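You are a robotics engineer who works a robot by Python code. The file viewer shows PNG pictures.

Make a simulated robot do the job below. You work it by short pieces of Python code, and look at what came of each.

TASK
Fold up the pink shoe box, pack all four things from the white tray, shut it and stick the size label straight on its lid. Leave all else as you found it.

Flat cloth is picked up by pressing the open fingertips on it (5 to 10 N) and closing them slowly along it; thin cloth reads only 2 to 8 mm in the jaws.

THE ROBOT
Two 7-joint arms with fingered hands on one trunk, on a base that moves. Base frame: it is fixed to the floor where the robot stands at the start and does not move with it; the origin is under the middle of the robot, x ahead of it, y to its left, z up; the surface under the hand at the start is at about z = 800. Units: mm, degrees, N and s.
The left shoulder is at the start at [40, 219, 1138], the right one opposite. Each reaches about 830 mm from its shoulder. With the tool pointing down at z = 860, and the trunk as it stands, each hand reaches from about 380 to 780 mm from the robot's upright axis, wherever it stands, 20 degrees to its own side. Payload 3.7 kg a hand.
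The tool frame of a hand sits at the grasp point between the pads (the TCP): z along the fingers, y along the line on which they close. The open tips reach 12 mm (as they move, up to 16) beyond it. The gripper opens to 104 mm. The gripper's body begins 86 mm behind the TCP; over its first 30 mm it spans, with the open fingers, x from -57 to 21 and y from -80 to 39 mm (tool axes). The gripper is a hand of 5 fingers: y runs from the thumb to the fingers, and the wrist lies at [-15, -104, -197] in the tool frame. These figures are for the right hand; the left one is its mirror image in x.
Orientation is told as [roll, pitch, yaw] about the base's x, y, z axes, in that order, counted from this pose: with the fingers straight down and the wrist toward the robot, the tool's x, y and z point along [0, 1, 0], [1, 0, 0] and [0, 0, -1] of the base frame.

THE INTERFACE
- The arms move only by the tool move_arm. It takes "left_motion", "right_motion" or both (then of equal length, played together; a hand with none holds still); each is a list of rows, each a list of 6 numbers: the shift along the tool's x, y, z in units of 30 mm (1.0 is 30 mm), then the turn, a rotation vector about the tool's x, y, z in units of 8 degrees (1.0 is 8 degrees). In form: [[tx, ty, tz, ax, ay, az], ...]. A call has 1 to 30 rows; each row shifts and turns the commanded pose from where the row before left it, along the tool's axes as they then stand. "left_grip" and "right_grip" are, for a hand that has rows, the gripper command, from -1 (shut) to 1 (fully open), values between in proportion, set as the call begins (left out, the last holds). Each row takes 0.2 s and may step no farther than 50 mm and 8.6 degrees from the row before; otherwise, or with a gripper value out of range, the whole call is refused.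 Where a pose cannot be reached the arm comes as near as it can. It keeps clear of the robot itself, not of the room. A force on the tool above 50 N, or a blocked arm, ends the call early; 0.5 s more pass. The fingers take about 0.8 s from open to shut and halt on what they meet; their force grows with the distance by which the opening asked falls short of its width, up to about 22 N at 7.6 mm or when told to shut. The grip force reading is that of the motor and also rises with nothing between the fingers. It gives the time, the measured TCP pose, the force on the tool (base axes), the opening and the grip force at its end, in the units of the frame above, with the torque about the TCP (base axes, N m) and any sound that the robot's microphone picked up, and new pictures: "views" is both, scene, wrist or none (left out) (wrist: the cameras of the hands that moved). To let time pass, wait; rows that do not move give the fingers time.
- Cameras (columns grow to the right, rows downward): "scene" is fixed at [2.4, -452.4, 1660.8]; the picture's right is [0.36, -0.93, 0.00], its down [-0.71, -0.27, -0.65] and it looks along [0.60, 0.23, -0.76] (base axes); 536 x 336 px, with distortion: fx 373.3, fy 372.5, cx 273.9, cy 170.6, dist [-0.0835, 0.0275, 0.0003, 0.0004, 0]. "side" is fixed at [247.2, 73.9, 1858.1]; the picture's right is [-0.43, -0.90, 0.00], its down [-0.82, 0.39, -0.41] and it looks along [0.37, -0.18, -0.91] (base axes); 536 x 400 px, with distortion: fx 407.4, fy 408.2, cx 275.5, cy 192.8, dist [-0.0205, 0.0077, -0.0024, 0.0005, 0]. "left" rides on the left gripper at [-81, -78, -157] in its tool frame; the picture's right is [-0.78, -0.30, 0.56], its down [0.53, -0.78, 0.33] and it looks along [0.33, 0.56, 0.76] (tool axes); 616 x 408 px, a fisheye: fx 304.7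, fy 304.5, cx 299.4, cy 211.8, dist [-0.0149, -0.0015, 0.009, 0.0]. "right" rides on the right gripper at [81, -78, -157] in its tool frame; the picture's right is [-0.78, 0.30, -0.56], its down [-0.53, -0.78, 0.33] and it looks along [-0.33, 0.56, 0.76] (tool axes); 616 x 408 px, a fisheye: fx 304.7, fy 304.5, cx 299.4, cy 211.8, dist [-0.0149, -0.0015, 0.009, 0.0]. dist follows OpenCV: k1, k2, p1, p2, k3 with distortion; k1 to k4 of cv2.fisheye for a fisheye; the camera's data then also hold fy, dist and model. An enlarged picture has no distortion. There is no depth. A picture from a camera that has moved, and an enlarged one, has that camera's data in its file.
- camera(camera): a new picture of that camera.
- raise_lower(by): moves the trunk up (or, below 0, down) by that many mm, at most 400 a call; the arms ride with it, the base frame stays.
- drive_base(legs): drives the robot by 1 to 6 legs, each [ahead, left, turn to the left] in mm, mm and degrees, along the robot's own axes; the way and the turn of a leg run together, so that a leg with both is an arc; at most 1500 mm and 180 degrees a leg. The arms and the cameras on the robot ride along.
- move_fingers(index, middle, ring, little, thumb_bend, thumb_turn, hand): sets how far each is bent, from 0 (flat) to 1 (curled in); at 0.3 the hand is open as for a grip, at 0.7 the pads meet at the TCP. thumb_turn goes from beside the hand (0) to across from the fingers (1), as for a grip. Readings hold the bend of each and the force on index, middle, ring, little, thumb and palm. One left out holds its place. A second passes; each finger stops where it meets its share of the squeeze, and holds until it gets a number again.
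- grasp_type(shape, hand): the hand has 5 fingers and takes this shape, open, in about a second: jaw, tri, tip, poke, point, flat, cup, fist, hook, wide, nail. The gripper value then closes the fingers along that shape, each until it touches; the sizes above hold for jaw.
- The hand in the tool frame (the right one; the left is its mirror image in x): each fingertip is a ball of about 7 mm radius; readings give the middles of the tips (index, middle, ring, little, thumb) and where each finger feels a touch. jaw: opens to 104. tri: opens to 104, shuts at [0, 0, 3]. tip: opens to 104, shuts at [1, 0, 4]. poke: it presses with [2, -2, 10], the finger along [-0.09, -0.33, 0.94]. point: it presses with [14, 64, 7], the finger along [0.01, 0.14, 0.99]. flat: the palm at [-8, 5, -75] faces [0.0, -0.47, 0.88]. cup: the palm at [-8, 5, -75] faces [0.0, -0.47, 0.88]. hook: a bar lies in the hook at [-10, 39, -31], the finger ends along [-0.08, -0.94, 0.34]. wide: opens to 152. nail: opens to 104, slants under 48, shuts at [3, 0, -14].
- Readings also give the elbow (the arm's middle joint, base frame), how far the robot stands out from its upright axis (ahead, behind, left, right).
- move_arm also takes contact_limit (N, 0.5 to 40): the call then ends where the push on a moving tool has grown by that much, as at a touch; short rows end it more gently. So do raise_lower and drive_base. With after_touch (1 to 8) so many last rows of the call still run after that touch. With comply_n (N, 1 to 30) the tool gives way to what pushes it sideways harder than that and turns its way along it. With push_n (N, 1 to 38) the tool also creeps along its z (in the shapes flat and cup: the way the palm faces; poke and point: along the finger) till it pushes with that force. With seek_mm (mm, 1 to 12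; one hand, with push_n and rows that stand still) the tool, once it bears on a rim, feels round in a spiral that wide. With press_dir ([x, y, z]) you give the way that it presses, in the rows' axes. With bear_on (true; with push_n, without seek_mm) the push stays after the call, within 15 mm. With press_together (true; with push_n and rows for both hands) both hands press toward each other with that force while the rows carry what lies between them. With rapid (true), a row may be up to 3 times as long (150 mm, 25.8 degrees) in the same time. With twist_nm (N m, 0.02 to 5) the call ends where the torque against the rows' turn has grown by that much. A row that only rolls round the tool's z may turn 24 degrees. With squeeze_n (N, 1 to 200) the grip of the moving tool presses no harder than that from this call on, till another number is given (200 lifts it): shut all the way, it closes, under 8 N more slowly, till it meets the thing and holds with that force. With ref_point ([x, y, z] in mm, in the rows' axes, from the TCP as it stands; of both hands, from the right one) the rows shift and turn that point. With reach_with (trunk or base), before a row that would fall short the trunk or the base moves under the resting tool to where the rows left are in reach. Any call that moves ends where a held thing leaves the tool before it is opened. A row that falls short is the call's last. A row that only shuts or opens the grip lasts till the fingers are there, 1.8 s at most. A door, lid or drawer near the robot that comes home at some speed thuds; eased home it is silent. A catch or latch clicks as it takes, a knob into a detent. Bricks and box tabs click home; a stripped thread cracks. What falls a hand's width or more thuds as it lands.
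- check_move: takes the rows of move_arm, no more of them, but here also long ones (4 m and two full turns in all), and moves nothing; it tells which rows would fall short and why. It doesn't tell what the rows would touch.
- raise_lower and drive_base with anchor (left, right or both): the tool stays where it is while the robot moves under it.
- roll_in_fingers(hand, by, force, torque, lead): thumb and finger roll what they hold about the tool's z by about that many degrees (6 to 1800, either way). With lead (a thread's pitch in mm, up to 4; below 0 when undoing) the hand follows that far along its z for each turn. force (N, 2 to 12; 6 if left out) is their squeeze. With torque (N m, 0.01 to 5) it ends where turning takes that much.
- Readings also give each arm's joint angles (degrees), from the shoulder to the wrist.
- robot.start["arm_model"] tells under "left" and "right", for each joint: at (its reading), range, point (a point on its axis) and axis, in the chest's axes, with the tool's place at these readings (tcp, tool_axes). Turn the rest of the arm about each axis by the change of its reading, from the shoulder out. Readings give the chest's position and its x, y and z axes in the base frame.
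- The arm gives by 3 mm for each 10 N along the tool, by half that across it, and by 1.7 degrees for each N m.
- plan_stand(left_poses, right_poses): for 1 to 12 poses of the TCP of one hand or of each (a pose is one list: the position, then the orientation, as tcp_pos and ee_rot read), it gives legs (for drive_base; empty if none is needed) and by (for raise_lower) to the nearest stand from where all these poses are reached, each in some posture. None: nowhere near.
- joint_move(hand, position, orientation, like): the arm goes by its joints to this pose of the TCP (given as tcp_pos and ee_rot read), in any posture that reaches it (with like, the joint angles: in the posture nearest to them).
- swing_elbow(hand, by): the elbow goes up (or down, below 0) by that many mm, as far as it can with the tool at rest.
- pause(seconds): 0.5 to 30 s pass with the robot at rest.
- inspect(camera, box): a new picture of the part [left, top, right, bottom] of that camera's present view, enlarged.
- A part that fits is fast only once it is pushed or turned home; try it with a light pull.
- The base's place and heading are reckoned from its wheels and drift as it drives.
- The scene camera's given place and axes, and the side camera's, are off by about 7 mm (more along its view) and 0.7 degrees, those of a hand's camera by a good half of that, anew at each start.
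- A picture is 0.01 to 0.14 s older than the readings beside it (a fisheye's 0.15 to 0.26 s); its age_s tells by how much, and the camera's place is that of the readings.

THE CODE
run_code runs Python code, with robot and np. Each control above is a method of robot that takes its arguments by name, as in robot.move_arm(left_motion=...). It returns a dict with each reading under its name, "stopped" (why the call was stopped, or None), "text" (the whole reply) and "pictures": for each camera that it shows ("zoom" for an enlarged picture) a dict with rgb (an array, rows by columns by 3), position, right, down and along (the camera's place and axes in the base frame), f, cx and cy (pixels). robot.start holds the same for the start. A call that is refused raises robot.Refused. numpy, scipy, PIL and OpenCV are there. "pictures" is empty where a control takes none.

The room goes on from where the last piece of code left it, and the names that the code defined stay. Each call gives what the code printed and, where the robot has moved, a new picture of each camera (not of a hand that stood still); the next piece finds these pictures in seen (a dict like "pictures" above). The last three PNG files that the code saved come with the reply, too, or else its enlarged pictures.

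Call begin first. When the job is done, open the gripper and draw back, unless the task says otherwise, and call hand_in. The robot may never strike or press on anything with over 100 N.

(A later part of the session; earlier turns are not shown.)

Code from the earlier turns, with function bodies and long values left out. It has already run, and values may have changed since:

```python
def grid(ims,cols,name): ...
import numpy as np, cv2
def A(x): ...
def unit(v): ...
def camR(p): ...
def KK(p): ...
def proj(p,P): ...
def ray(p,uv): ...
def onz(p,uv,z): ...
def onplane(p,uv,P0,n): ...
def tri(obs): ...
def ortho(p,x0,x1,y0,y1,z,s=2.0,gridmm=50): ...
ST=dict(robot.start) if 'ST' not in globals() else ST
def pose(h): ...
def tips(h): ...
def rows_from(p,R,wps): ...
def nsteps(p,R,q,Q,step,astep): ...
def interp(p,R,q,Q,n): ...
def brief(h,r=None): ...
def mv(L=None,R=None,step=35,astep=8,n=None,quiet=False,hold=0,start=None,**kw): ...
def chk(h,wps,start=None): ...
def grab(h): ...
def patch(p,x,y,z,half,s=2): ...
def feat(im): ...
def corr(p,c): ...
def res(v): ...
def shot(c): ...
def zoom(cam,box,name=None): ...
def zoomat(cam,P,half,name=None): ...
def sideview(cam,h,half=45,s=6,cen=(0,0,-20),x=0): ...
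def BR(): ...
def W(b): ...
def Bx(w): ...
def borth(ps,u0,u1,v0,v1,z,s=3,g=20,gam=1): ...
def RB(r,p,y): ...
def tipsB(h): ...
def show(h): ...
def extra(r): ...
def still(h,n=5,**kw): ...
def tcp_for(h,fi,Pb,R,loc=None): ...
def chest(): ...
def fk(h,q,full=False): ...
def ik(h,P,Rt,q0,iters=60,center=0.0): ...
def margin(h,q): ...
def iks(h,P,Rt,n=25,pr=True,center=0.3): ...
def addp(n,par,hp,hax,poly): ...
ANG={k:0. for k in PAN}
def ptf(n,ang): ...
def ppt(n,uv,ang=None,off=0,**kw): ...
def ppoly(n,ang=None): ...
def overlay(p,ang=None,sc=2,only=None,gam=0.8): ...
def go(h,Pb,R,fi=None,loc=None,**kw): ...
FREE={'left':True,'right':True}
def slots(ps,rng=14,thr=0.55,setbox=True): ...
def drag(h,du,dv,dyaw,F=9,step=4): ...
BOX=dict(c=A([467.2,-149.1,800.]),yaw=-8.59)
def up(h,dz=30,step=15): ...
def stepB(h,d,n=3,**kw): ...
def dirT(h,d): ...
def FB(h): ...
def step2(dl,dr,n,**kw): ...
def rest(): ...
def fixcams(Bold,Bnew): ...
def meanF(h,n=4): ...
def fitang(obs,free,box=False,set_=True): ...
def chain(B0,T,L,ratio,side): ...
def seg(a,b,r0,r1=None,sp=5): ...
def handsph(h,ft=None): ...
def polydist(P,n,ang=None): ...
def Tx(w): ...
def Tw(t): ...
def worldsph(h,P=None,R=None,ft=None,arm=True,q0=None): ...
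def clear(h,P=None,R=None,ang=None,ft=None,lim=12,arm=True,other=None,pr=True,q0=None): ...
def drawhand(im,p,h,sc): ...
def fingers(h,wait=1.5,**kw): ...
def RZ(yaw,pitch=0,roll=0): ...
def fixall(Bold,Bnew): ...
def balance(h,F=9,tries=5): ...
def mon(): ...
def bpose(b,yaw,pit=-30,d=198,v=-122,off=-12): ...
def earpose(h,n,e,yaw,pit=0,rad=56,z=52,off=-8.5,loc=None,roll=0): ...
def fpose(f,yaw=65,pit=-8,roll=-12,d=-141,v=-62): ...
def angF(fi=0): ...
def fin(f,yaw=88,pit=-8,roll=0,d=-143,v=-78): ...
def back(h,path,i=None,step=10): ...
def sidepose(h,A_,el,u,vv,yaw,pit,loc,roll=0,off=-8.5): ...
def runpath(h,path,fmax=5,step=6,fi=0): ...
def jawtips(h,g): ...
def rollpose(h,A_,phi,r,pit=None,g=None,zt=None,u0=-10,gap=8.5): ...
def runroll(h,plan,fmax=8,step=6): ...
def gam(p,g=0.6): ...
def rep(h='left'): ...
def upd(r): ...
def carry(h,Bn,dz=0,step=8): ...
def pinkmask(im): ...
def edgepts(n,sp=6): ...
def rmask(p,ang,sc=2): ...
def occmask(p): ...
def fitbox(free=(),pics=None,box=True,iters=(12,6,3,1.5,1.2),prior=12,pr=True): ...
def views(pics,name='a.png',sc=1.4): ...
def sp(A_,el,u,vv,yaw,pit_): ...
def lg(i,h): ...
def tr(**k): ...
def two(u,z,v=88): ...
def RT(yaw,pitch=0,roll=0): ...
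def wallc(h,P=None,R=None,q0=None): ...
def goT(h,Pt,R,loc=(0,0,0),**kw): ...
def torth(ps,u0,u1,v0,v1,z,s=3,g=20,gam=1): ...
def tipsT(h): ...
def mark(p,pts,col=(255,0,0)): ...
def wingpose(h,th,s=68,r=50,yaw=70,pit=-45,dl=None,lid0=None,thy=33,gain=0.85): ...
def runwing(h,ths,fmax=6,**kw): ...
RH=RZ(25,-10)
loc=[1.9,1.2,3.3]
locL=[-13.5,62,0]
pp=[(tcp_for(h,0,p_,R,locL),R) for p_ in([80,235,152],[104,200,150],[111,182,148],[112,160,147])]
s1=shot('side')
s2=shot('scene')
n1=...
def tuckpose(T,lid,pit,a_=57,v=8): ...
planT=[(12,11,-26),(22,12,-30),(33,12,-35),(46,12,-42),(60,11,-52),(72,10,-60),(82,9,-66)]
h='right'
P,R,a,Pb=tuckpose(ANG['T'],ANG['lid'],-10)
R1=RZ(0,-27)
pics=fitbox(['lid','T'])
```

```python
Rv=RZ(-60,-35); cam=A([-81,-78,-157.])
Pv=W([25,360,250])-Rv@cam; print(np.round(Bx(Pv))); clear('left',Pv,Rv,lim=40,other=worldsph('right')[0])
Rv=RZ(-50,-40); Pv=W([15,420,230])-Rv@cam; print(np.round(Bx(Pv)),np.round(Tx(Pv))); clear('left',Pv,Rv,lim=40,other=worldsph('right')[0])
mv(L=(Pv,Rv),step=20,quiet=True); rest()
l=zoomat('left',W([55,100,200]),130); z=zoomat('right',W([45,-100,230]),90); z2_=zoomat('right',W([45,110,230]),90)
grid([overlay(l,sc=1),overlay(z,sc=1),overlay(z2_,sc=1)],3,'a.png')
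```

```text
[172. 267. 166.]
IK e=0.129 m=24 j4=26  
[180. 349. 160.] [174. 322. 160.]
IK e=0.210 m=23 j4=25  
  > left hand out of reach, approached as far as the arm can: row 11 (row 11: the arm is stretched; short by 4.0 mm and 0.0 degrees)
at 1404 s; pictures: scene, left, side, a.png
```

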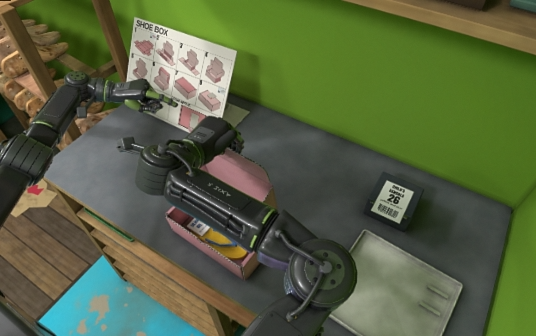

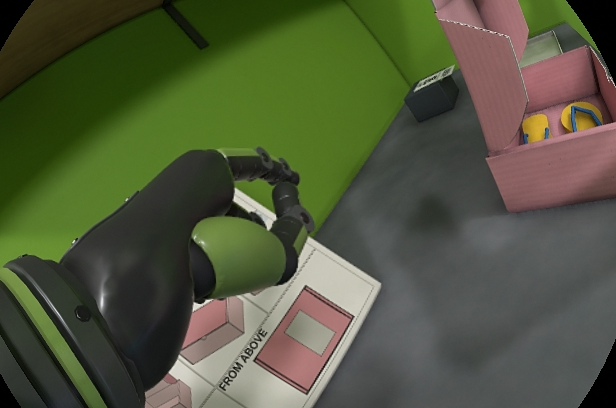

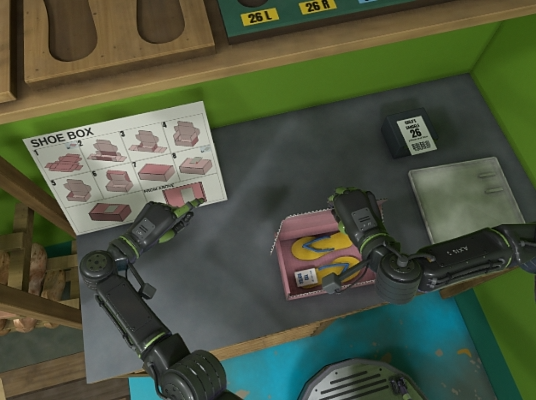

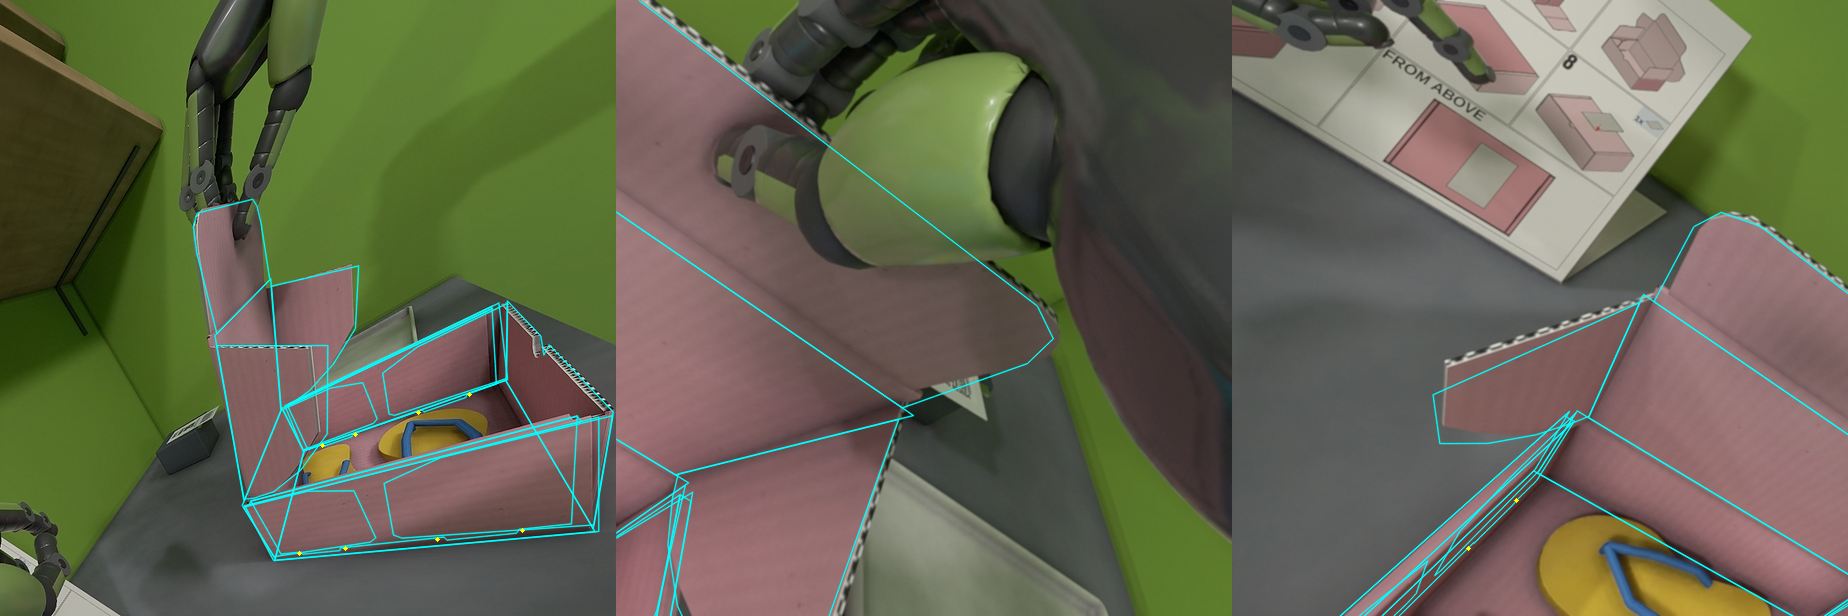

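```python
Rv=RZ(-78,-35); Pv=W([-10,440,250])-Rv@cam; print(np.round(Bx(Pv)))
mv(L=(Pv,Rv),step=20,quiet=True)
ANG['T']=2; ANG['lid']=14; ANG['wL']=59
h='right'; P,R=pose(h); G0=P+R@A([0,0,3.5]); print('pinch',Bx(G0),ppt('T',(310.5+57,0)))
YH=np.degrees(np.arctan2(*(BR().T@R[:,0])[[1,0]]))-90; print('hand yaw in box',YH)
def pinchto(du,dz,pit):
    R=RZ(YH,pit); r=mv(R=(G0+BR()@A([du,0,dz])-R@A([0,0,3.5]),R),step=3,astep=3,quiet=True,hold=2); print(du,dz,pit,FB(h),ST['right_finger forces'],ST['right_opening']); return FB(h)
for s_ in[(-3,-3,-33),(-5,-6,-38),(-7,-9,-40)]:
    f=pinchto(*s_)
    if f[2]>12: break
rest(); l=zoomat('left',W([45,100,200]),130); z=zoomat('right',W([45,0,230]),130); grid([overlay(l,sc=1),overlay(z,sc=1)],2,'a.png')
```

```text
[101. 306. 166.]
  > left hand out of reach, approached as far as the arm can: row 1 (row 1: the arm is stretched; short by 7.0 mm and 7.0 degrees)
pinch [ 40.4   5.  285. ] [ 41.    0.  285.5]
hand yaw in box 8.418590051811066
-3 -3 -33 [-1.9  0.   6.1] [12.7, 4.2, 4.6, 2.6, 23.3, 0.1] 0.2
-5 -6 -38 [-2.7  0.9 11.1] [13.1, 4.4, 4.0, 2.6, 22.5, 0.0] 0.2
-7 -9 -40 [-3.4 -2.  13.8] [14.9, 5.1, 3.9, 2.7, 23.3, 0.1] 0.2
at 1409 s; pictures: scene, right, left, side, a.png
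```

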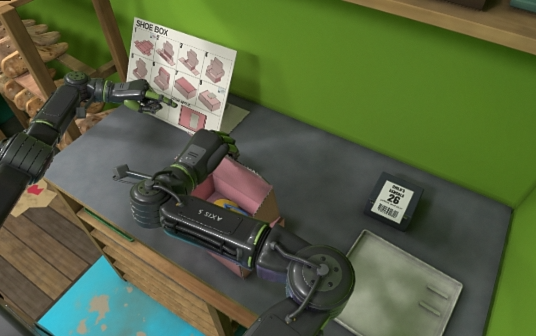

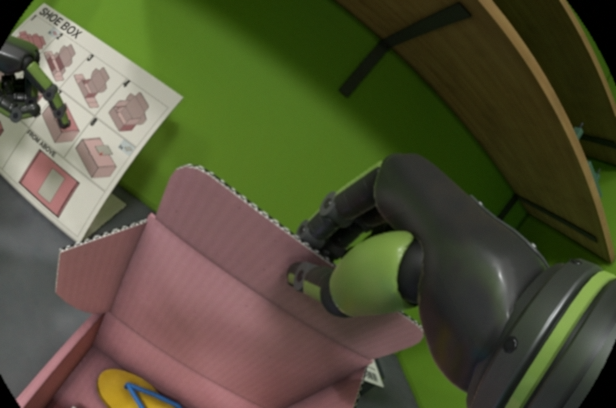

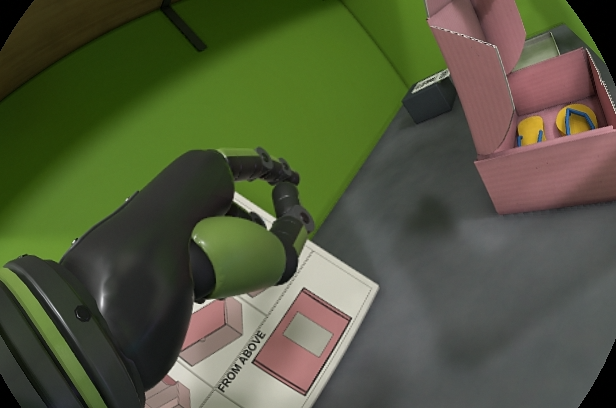

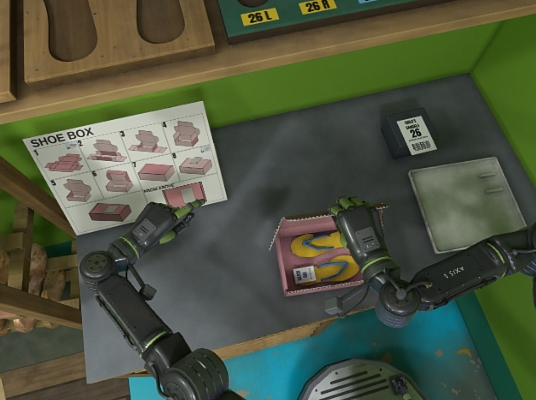

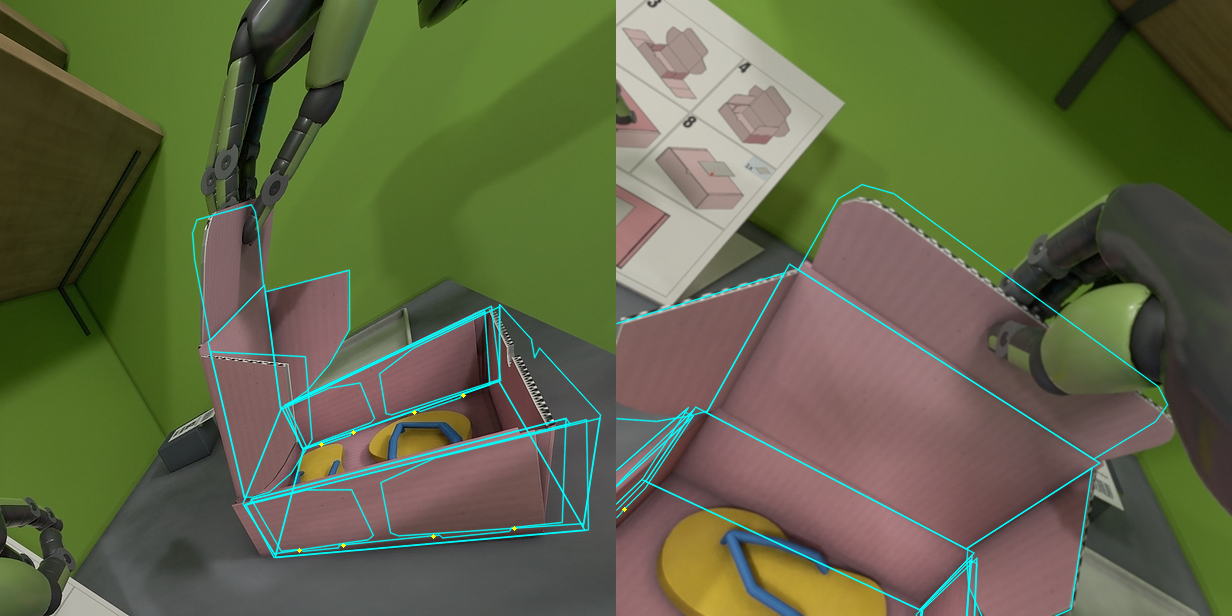

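```python
P,R=pose('left'); mv(L=(P+BR()@A([-110,-20,0]),R),step=20,quiet=True); mv(L=(Pv+BR()@A([-20,0,0]),Rv),step=20,quiet=True); rest()
ANG['T']=15; BOX['yaw']-=5; BOX['c']=W([6,6,0])
pics=fitbox(['lid','T','wL']); views(pics); print(FB('right'))
```

```text
> left hand out of reach, approached as far as the arm can: row 3 (row 3: the arm is stretched; short by 6.0 mm and 2.0 degrees)
box T [-10.5 -12.4] yaw rel -4.4 {'lid': 18.2, 'T': 15.6, 'wL': 64.1} n 733 med res 0.75
[-1.8  2.6  8.2]
at 1413 s; pictures: scene, right, left, side, a.png
```

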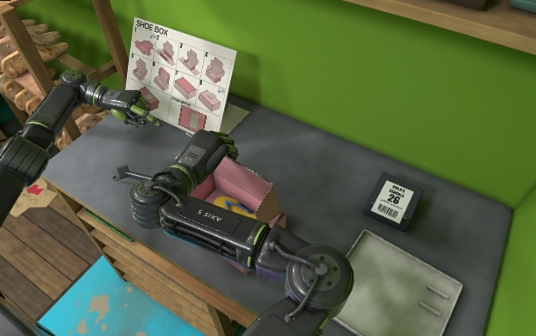

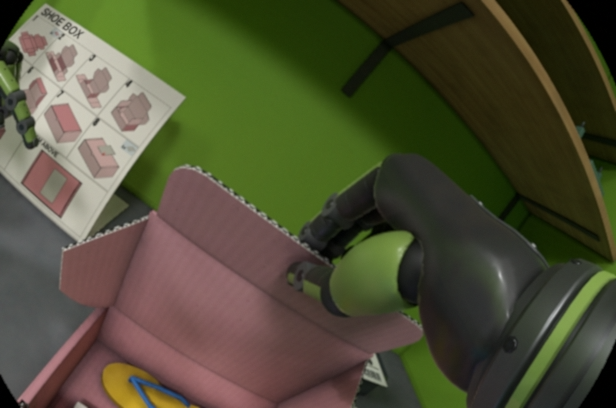

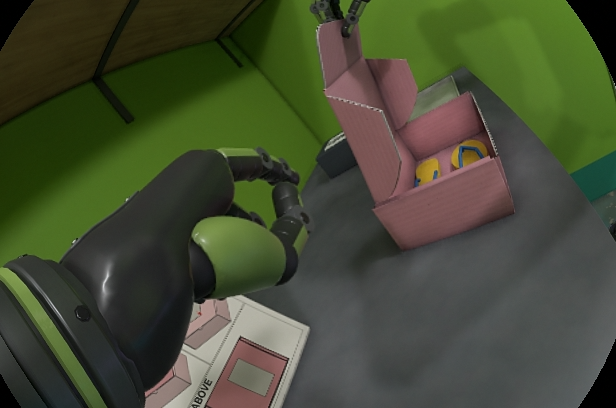

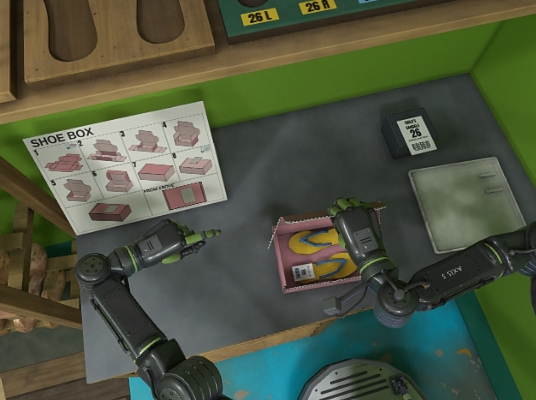

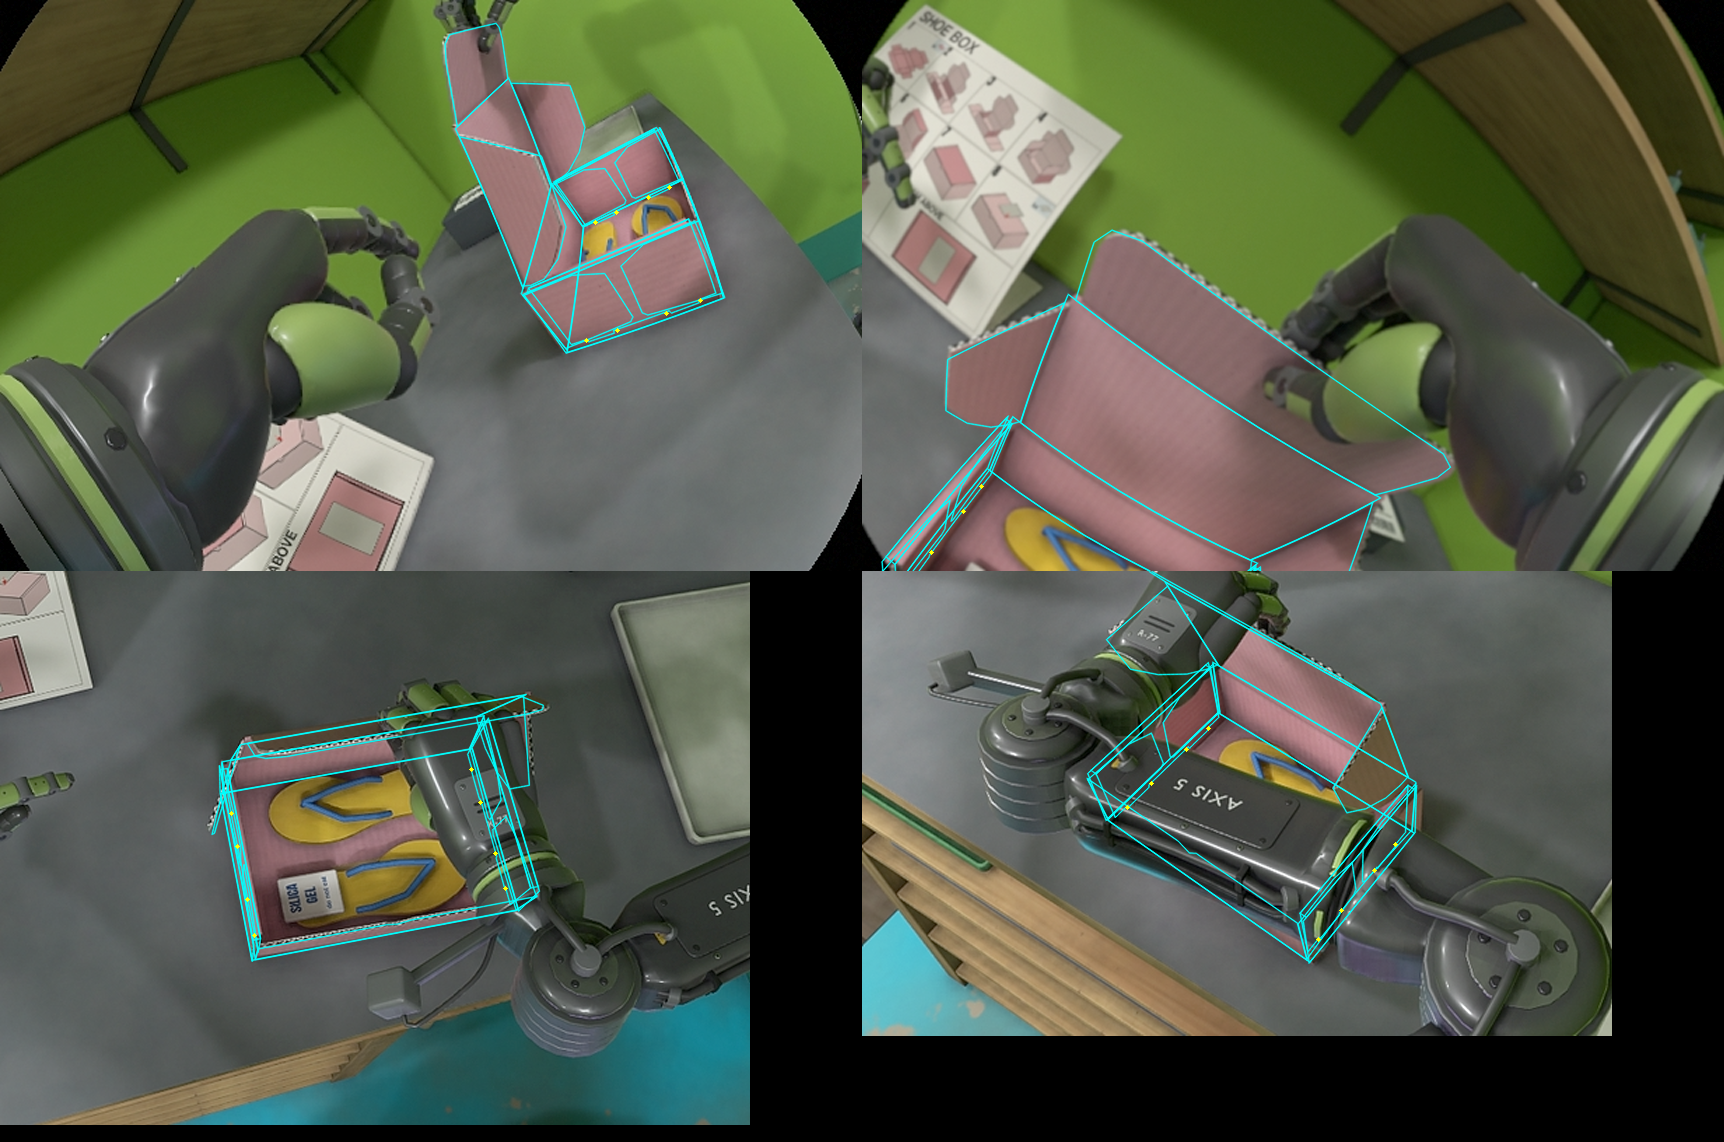

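```python
h='left'; oth,_=worldsph('right'); R=RZ(-75,-15)
P=tcp_for(h,0,[-45,119.5,88],R,locL); clear(h,P,R,other=oth,lim=30)
for s_ in [(46,7,-42),(82,4,-66)]:
    P2,R2,a,Pb=tuckpose(*s_); clear(h,P,R,a,other=worldsph('right',P2,R2)[0],lim=30)
go(h,[-45,200,150],R,loc=locL,step=20); go(h,[-45,119.5,120],R,loc=locL,step=15); go(h,[-45,119.5,96],R,loc=locL,step=8)
r=stepB(h,[0,0,-14],9,contact_limit=2); print(tipsB(h)[0],FB(h),ST['left_touch'][0])
still(h,5,push_n=8,bear_on=True,press_dir=dirT(h,[0,0,-1])); print(tipsB(h)[0],FB(h),ST['left_finger forces'])
P,R=pose('right'); print('pinch',Bx(P+R@A([0,0,3.5])),ppt('T',(310.5+57,0)),FB('right'))
```

```text
IK e=0.000 m=38 j4=82  index/sL 1 index/iL 1 index/SL 1 index/eFL 4
IK e=0.000 m=38 j4=82  index/sL 1 index/iL 1 index/SL 1 index/eFL 4
IK e=0.000 m=38 j4=82  index/sL 1 index/iL 1 index/SL 1 index/eFL 4
STOPPED: stopped in row 9 (left hand): the force on the tool changed by as much as was asked; the commanded pose now lies on the row's line, as far along as th
[-45.5 121.   86.7] [-0.1  0.7  0.6] [-15.5, 61.7, 6.1]
[-44.2 121.   87.1] [-0.8  0.8  7.2] [7.0, 0.0, 0.0, 0.0, 0.0, 0.0]
pinch [ 15.4   4.1 275.3] [ 13.7   0.  276.4] [-0.7  1.9  3.1]
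at 1422 s; pictures: scene, left, side
```

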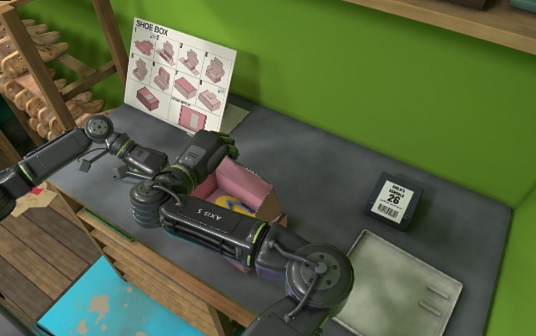

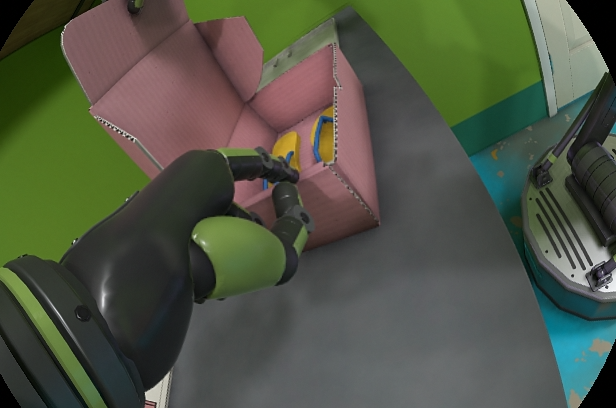

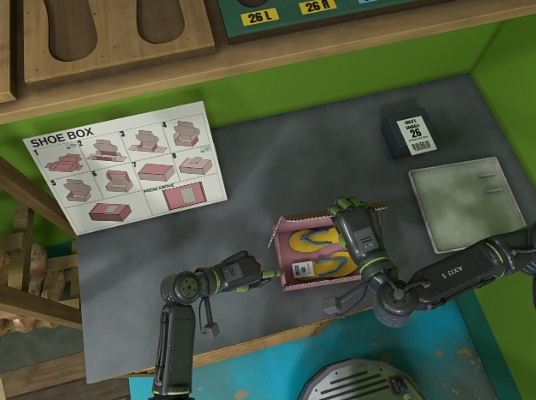

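```python
h='right'; P,R=pose(h); YH=np.degrees(np.arctan2(*(BR().T@R[:,0])[[1,0]]))-90; print(YH)
off=Bx(P+R@A([0,0,3.5]))-ppt('T',(310.5+57,0)); off[0]=0
def tuckto(T,lid,pit):
    a=dict(ANG); a['T']=T; a['lid']=lid; R=RZ(YH,pit); Pb=ppt('T',(310.5+57,0),a)+off
    r=mv(R=(W(Pb)-R@A([0,0,3.5]),R),step=4,astep=3,quiet=True,hold=2); ANG.update(a); f=FB(h); print(T,lid,np.round(Pb),f,ST['right_finger forces'],ST['right_opening'],'| o',FB('left')); return f,r
for s_ in[(26,14,-40),(36,11,-42),(47,8,-46)]:
    f,r=tuckto(*s_)
    if np.linalg.norm(f)>14 or r.get('stopped'): break
rest(); pics=fitbox(['lid','T']); views(pics)
```

```text
8.59031708343987
26 14 [ 19.   4. 274.] [-0.4  0.5  5.2] [14.6, 5.1, 0.9, 0.6, 19.3, 0.1] 0.2 | o [-0.5  0.8  8.3]
36 11 [ 22.   4. 271.] [-2.1  0.1 10.4] [15.6, 5.1, 1.4, 0.5, 19.9, 0.1] 0.2 | o [ 0.4 -0.4  6.3]
47 8 [ 25.   4. 266.] [-2.7 -1.2  9.3] [16.2, 5.2, 1.4, 0.1, 17.2, 0.0] 0.2 | o [-1.5  0.2  8.7]
box T [ -9.5 -15. ] yaw rel -6.5 {'lid': 8.2, 'T': 48.6} n 562 med res 0.75
at 1426 s; pictures: scene, right, side, a.png
```

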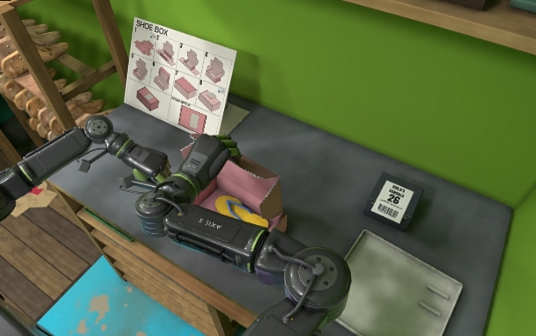

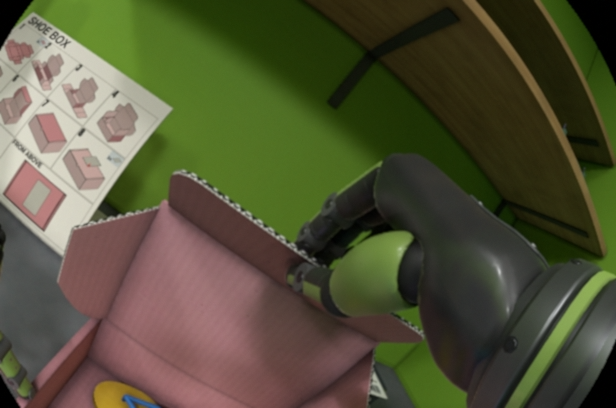

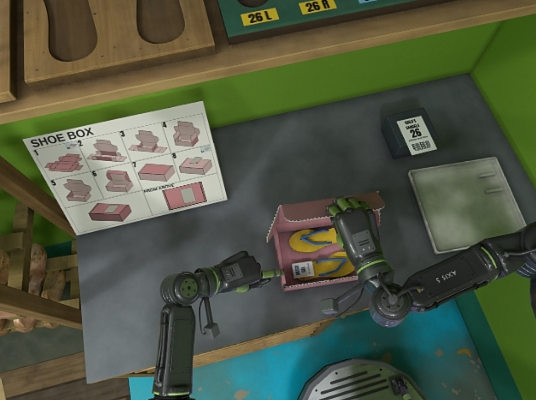

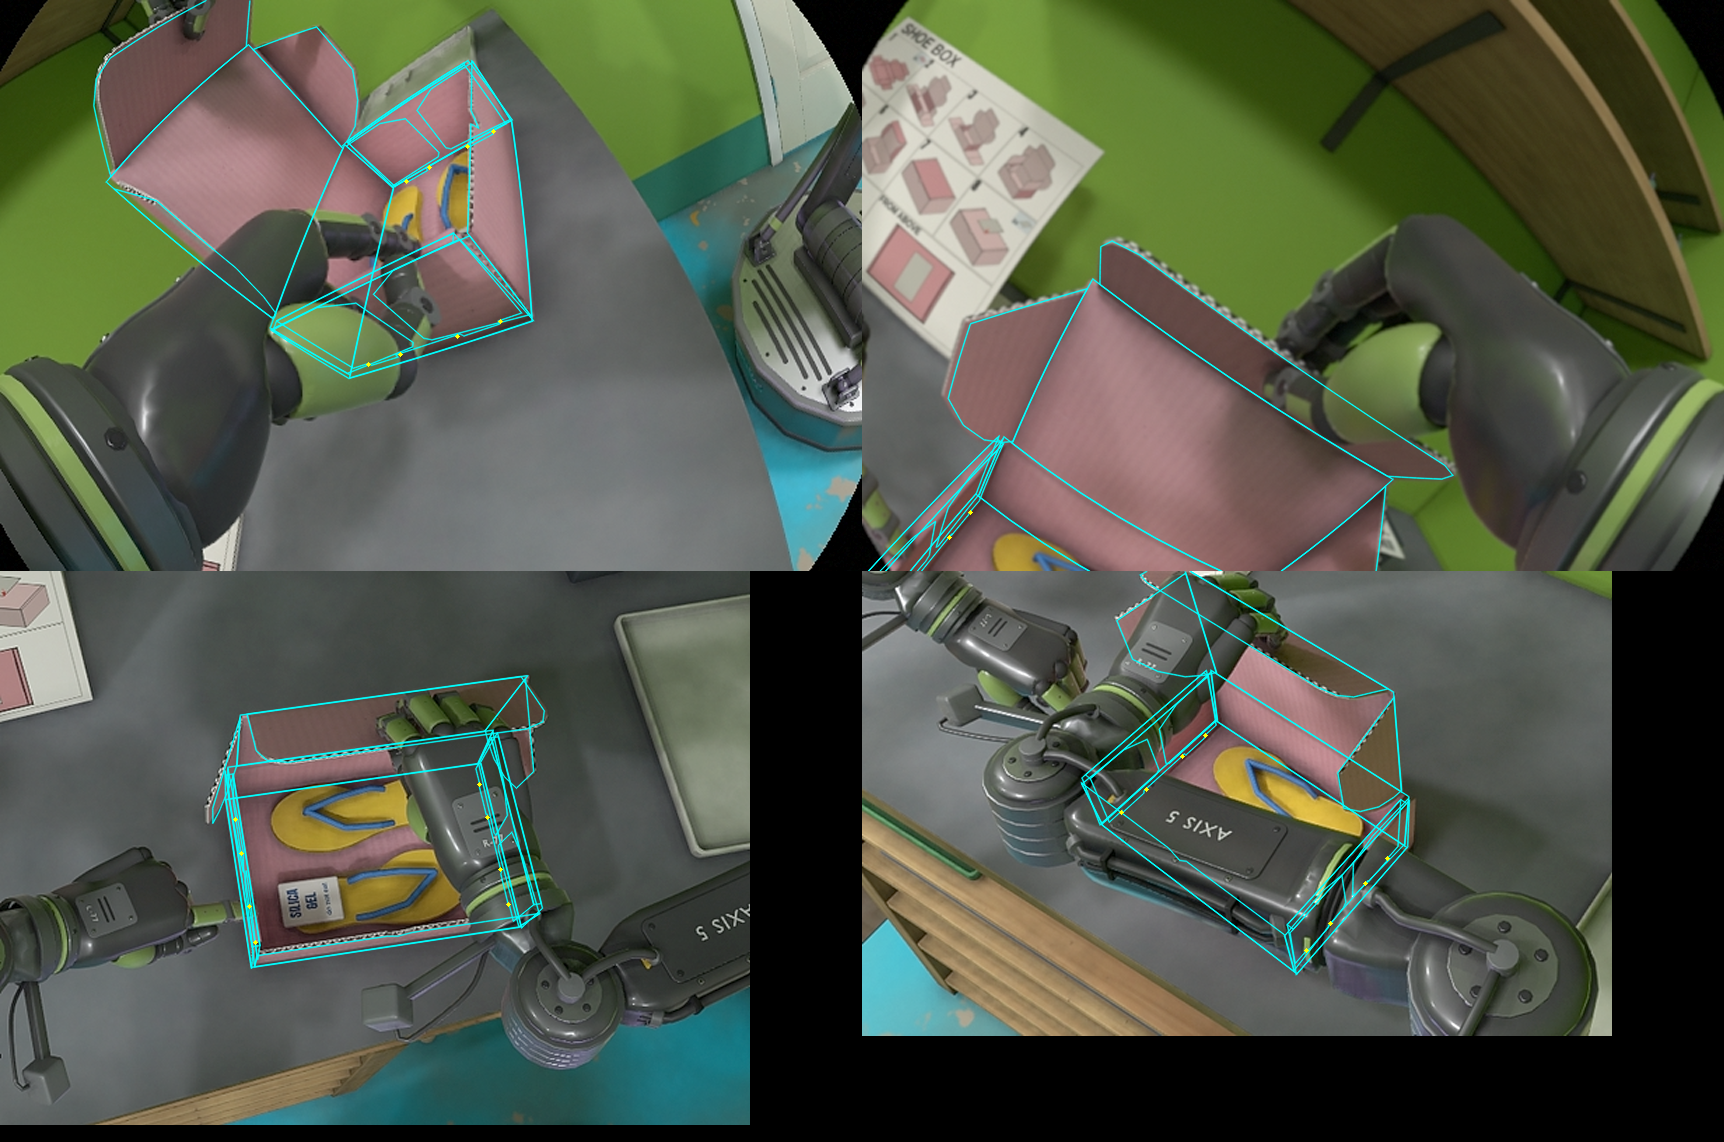

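```python
P,R=pose(h); YH=np.degrees(np.arctan2(*(BR().T@R[:,0])[[1,0]]))-90; off=Bx(P+R@A([0,0,3.5]))-ppt('T',(310.5+57,0)); print(YH,off)
for s_ in[(58,7,-55),(70,6,-65),(82,5,-74),(92,5,-80)]:
    f,r=tuckto(*s_)
    if np.linalg.norm(f)>14 or r.get('stopped'): break
rest(); pics=fitbox(['lid','T'])
FREE[h]=True; still(h,6,right_grip=-0.5); still(h,4,right_grip=0.0); print(FB(h),ST['right_finger forces'])
P,R=pose(h); mv(R=[(P+BR()@A([-10,0,22]),RZ(YH,-70)),(P+BR()@A([-55,0,45]),RZ(YH,-60))],step=8,quiet=True); print(FB(h),ST['right_finger forces'])
go(h,[-90,-160,250],RZ(25,-25),step=20); rest()
ANG['T']=58; pics=fitbox(['lid','T','wL','wR']); views(pics)
```

```text
10.419016238762481 [1.3 8.  0.5]
58 7 [ 23.   8. 260.] [-2.  -3.1  7.6] [14.8, 6.4, 2.3, 0.0, 17.8, 0.0] 0.2 | o [-0.2 -0.3  7.9]
70 6 [ 22.   8. 250.] [-2.  -1.7  6.1] [13.7, 6.5, 2.9, 0.0, 17.8, 0.1] 0.2 | o [-0.8 -0.   8.9]
82 5 [ 22.   8. 239.] [-1.3  0.3  2.9] [9.7, 6.8, 3.8, 0.0, 16.6, 0.0] 0.2 | o [-0.2  0.   7.1]
92 5 [ 22.   8. 229.] [-1.6  3.9  4.2] [12.3, 6.1, 3.5, 0.0, 17.4, 0.1] 0.2 | o [-0.5  1.4  7.8]
box T [ -1.9 -11.5] yaw rel -2.8 {'lid': 7.0, 'T': 89.7} n 686 med res 0.65
[-0.2  1.7  0.4] [0.2, 0.1, 0.0, 0.0, 0.1, 0.1]
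[-0.1 -0.1  0. ] [0.0, 0.1, 0.0, 0.0, 0.1, 0.1]
box T [ -1.2 -12.9] yaw rel -3.0 {'lid': 6.0, 'T': 64.3, 'wL': 63.4, 'wR': 90.0} n 1117 med res 0.73
at 1443 s; pictures: scene, right, left, side, a.png
```

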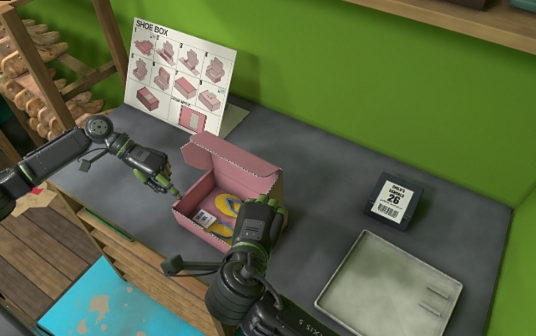

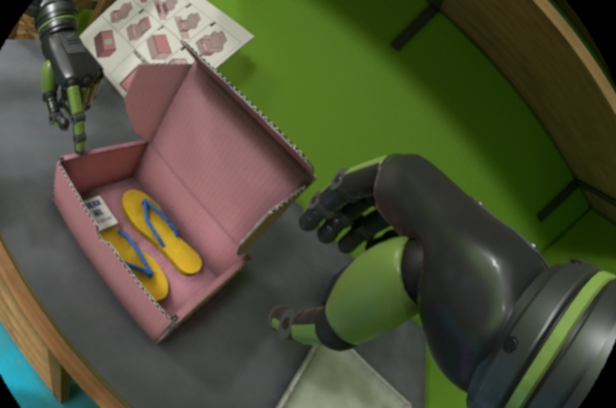

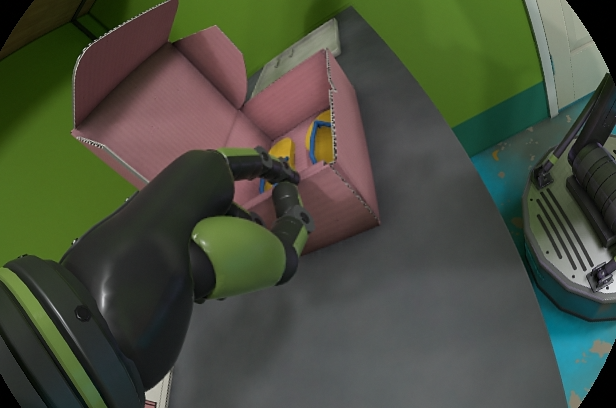

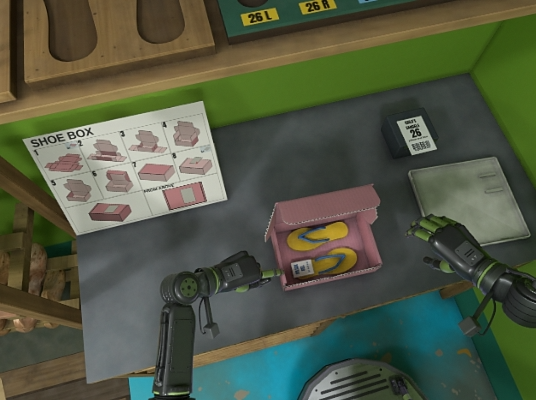

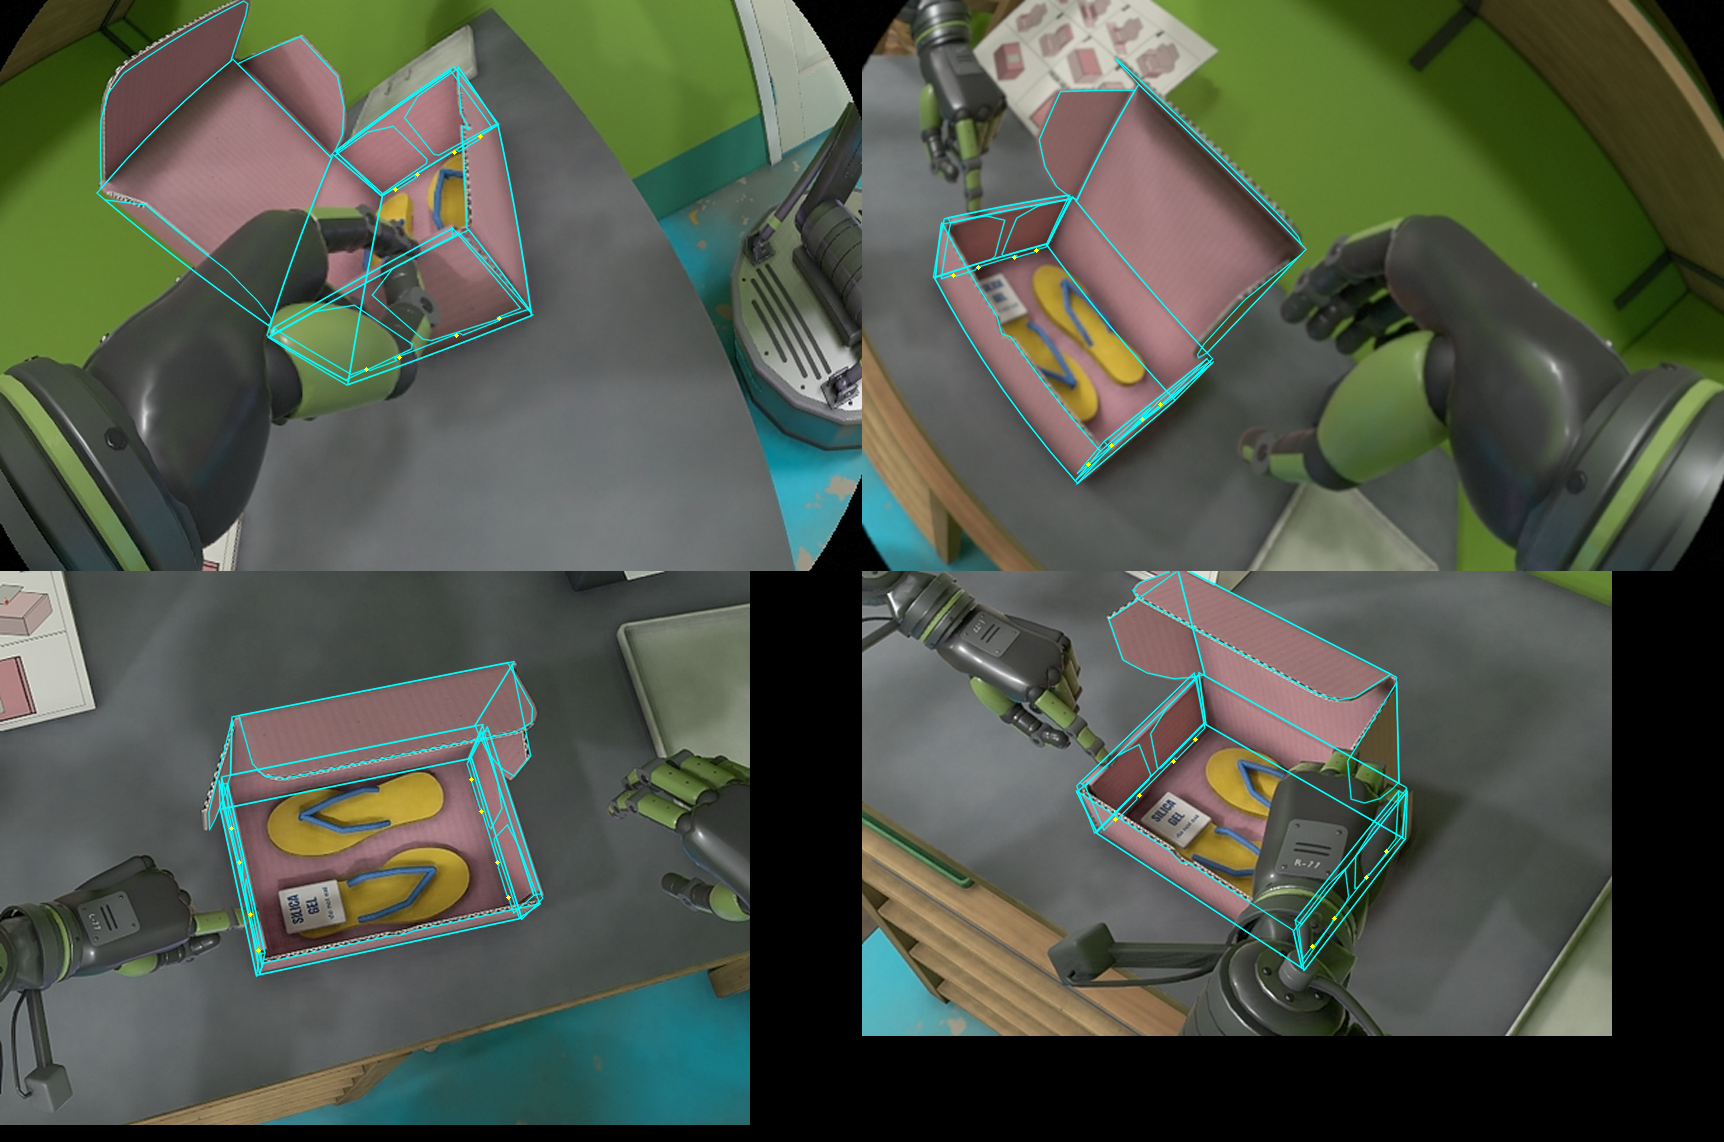

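```python
def closeR(al,T,a_=45,s=132,gap=0,pit=None,g=None,v=-5,thgap=0):
    a=dict(ANG); a['lid']=180-al-a['B']; a['T']=T
    Pt=ppt('T',(310.5+a_,v),a,off=-8-thgap); Pf=ppt('lid',(157+s,v),a,off=-8-gap)
    if pit is None:
        d=Pf-Pt; sep=np.hypot(d[0],d[2]); g=((sep-1.1)/2-32.9)/26.3; pit=-np.degrees(np.arctan2(d[2],d[0]))
    R=RZ(0,pit); ft=jawtips('right',g); return W(Pt)-R@ft[4],R,a,float(g),ft,pit
def closeL(al,th=86,s=95,r=56):
    a=dict(ANG); a['lid']=180-al-a['B']; a['wL']=th; R=RZ(-70,-42); Pb=ppt('wL',(157+s,112.3+r),a,off=-8)
    return tcp_for('left',0,Pb,R,locL),R,a,Pb
planC=[(87,64,8,0.35),(82,70,6,0.35),(76,75,4,0.35),(69,78,2,0.35),(62,79,-2,0.35),(55,79,-5,0.3),(48,78,-8,0.25),(43,77,-12,0.2)]
for al,T,pit,g in planC:
    P,R,a,g,ft,pit=closeR(al,T,pit=pit,g=g); a['wL']=88; PL,RL,aL,Pb=closeL(al)
    print(al,np.round(Bx(P+R@ft[4])),np.round(Bx(P+R@ft[1])),end=' '); clear('right',P,R,a,ft=ft,lim=16,other=worldsph('left',PL,RL)[0]); print('     L',np.round(Pb),end=' '); clear('left',PL,RL,a,lim=12)
for al,T in[(42,78),(36,88),(31,96),(27,98),(22,97)]:
    P,R,a,g,ft,pit=closeR(al,T); a['wL']=88; print(al,T,round(g,2),round(pit),'tip',np.round(ppt('T',(382,0),a)),end=' '); clear('right',P,R,a,ft=ft,lim=10)
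```

```text
87 [ 37.  -5. 258.] [121. -16. 245.] IK e=0.000 m=20 j4=49  thumb/T -0
     L [ 23. 124. 171.] IK e=0.000 m=31 j4=62  index/wL 2
82 [ 19.  -5. 248.] [104. -16. 239.] IK e=0.000 m=24 j4=59  thumb/T -0
     L [ 15. 124. 166.] IK e=0.000 m=32 j4=64  index/wL 2
76 [  1.  -5. 237.] [ 86. -16. 230.] IK e=0.000 m=27 j4=69  thumb/T -0
     L [  6. 124. 158.] IK e=0.000 m=32 j4=66  index/wL 2
69 [-18.  -5. 223.] [ 68. -16. 219.] IK e=0.000 m=26 j4=77  thumb/T -0
     L [ -3. 124. 148.] IK e=0.000 m=33 j4=68  index/wL 2
62 [-34.  -5. 209.] [ 51. -16. 211.] IK e=0.000 m=25 j4=86  thumb/T -0
     L [-10. 124. 137.] IK e=0.000 m=33 j4=69  index/wL 2
55 [-49.  -5. 194.] [ 33. -16. 200.] IK e=0.000 m=24 j4=92  thumb/T -0
     L [-17. 124. 125.] IK e=0.000 m=33 j4=70  index/wL 2
48 [-63.  -5. 178.] [ 17. -16. 188.] IK e=0.000 m=21 j4=98  thumb/T -0 middle/lid 16 index/lid 16
     L [-22. 124. 113.] IK e=0.000 m=33 j4=70  index/wL 2
43 [-71.  -5. 165.] [  5. -16. 181.] IK e=0.000 m=18 j4=102  thumb/T -0 middle/lid 13 index/lid 13
     L [-24. 124. 104.] IK e=0.000 m=33 j4=69  index/wL 2
42 78 -0.06 -10 tip [-89.   0. 140.] IK e=0.000 m=18 j4=103  middle/lid -1 thumb/T -0 index/lid -0 ring/lid 3
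36 88 -0.11 -23 tip [-85.   0. 113.] IK e=0.000 m=7 j4=110  middle/lid -0 thumb/T -0 index/lid -0 ring/lid 3 little/lid 10
31 96 -0.15 -34 tip [-79.   0.  94.] IK e=0.000 m=17 j4=112  thumb/T -0 middle/lid -0 index/lid -0 ring/lid 2 little/lid 8
27 98 -0.16 -40 tip [-77.   0.  81.] IK e=0.000 m=22 j4=111  thumb/T -0 middle/lid -0 index/lid -0 ring/lid 2 little/lid 8 little/T 10
22 97 -0.16 -44 tip [-78.   0.  68.] IK e=0.000 m=22 j4=110  thumb/T -0 middle/lid -0 index/lid -0 ring/lid 2 little/lid 8 thumb/F 10
at 1443 s; pictures: none, as the robot has not moved
```

```python
planC[0]=(87,64,2,0.35); planC[1]=(82,70,2,0.35); planC[2]=(76,75,2,0.35)
P,R,a,g,ft,pit=closeR(87,64,pit=2,g=0.35)
go('right',[-40,-80,320],RZ(10,-10),step=25,right_grip=0.35); mv(R=(P+A([0,0,40]),R),step=20,quiet=True); mv(R=(P+A([0,0,4]),R),step=8,quiet=True,hold=2); print(tipsB('right')[4],FB('right'),ST['right_finger forces'])
for al,T,pit,g in planC[1:3]:
    P,R,a,g,ft,pit=closeR(al,T,pit=pit,g=g); mv(R=(P,R),step=4,quiet=True,hold=2); ANG.update(a); print(al,tipsB('right')[4],FB('right'),ST['right_finger forces'])
FREE['left']=True; up('left',15); go('left',[-25,185,150],RZ(-70,-35),loc=locL,step=15)
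mv(L=closeL(76,th=50)[:2],step=10,quiet=True)
for th in(70,86): mv(L=closeL(76,th=th)[:2],step=4,quiet=True,hold=2); print(th,tipsB('left')[0],FB('left'),ST['left_finger forces'],'| R',FB('right'))
rest(); ANG['wL']=90; pics=fitbox(['lid','T','wL','wR']); views(pics)
```

```text
[ 34.2  -3.  262.1] [-0.6 -0.   0.8] [0.0, 0.1, 0.0, 0.1, 0.7, 0.0]
82 [ 20.2  -2.7 247.5] [-0.8  0.1  2.3] [0.0, 0.0, 0.0, 0.1, 2.1, 0.0]
76 [  1.3  -5.6 236.4] [0.5 0.2 0.8] [0.0, 0.0, 0.1, 0.0, 1.5, 0.0]
70 [ 11.6 137.5 158.4] [0.6 2.6 0.3] [1.6, 0.0, 0.0, 0.1, 0.1, 0.0] | R [0.4 0.1 2.8]
86 [  7.7 124.6 158.3] [-0.4  1.4 -0.1] [1.5, 0.1, 0.0, 0.1, 0.0, 0.1] | R [-0.3  0.1  2.8]
box T [ -1.6 -11.7] yaw rel -2.5 {'lid': 18.8, 'T': 75.8, 'wL': 92.2, 'wR': 89.8} n 780 med res 0.54
at 1461 s; pictures: scene, right, left, side, a.png
```

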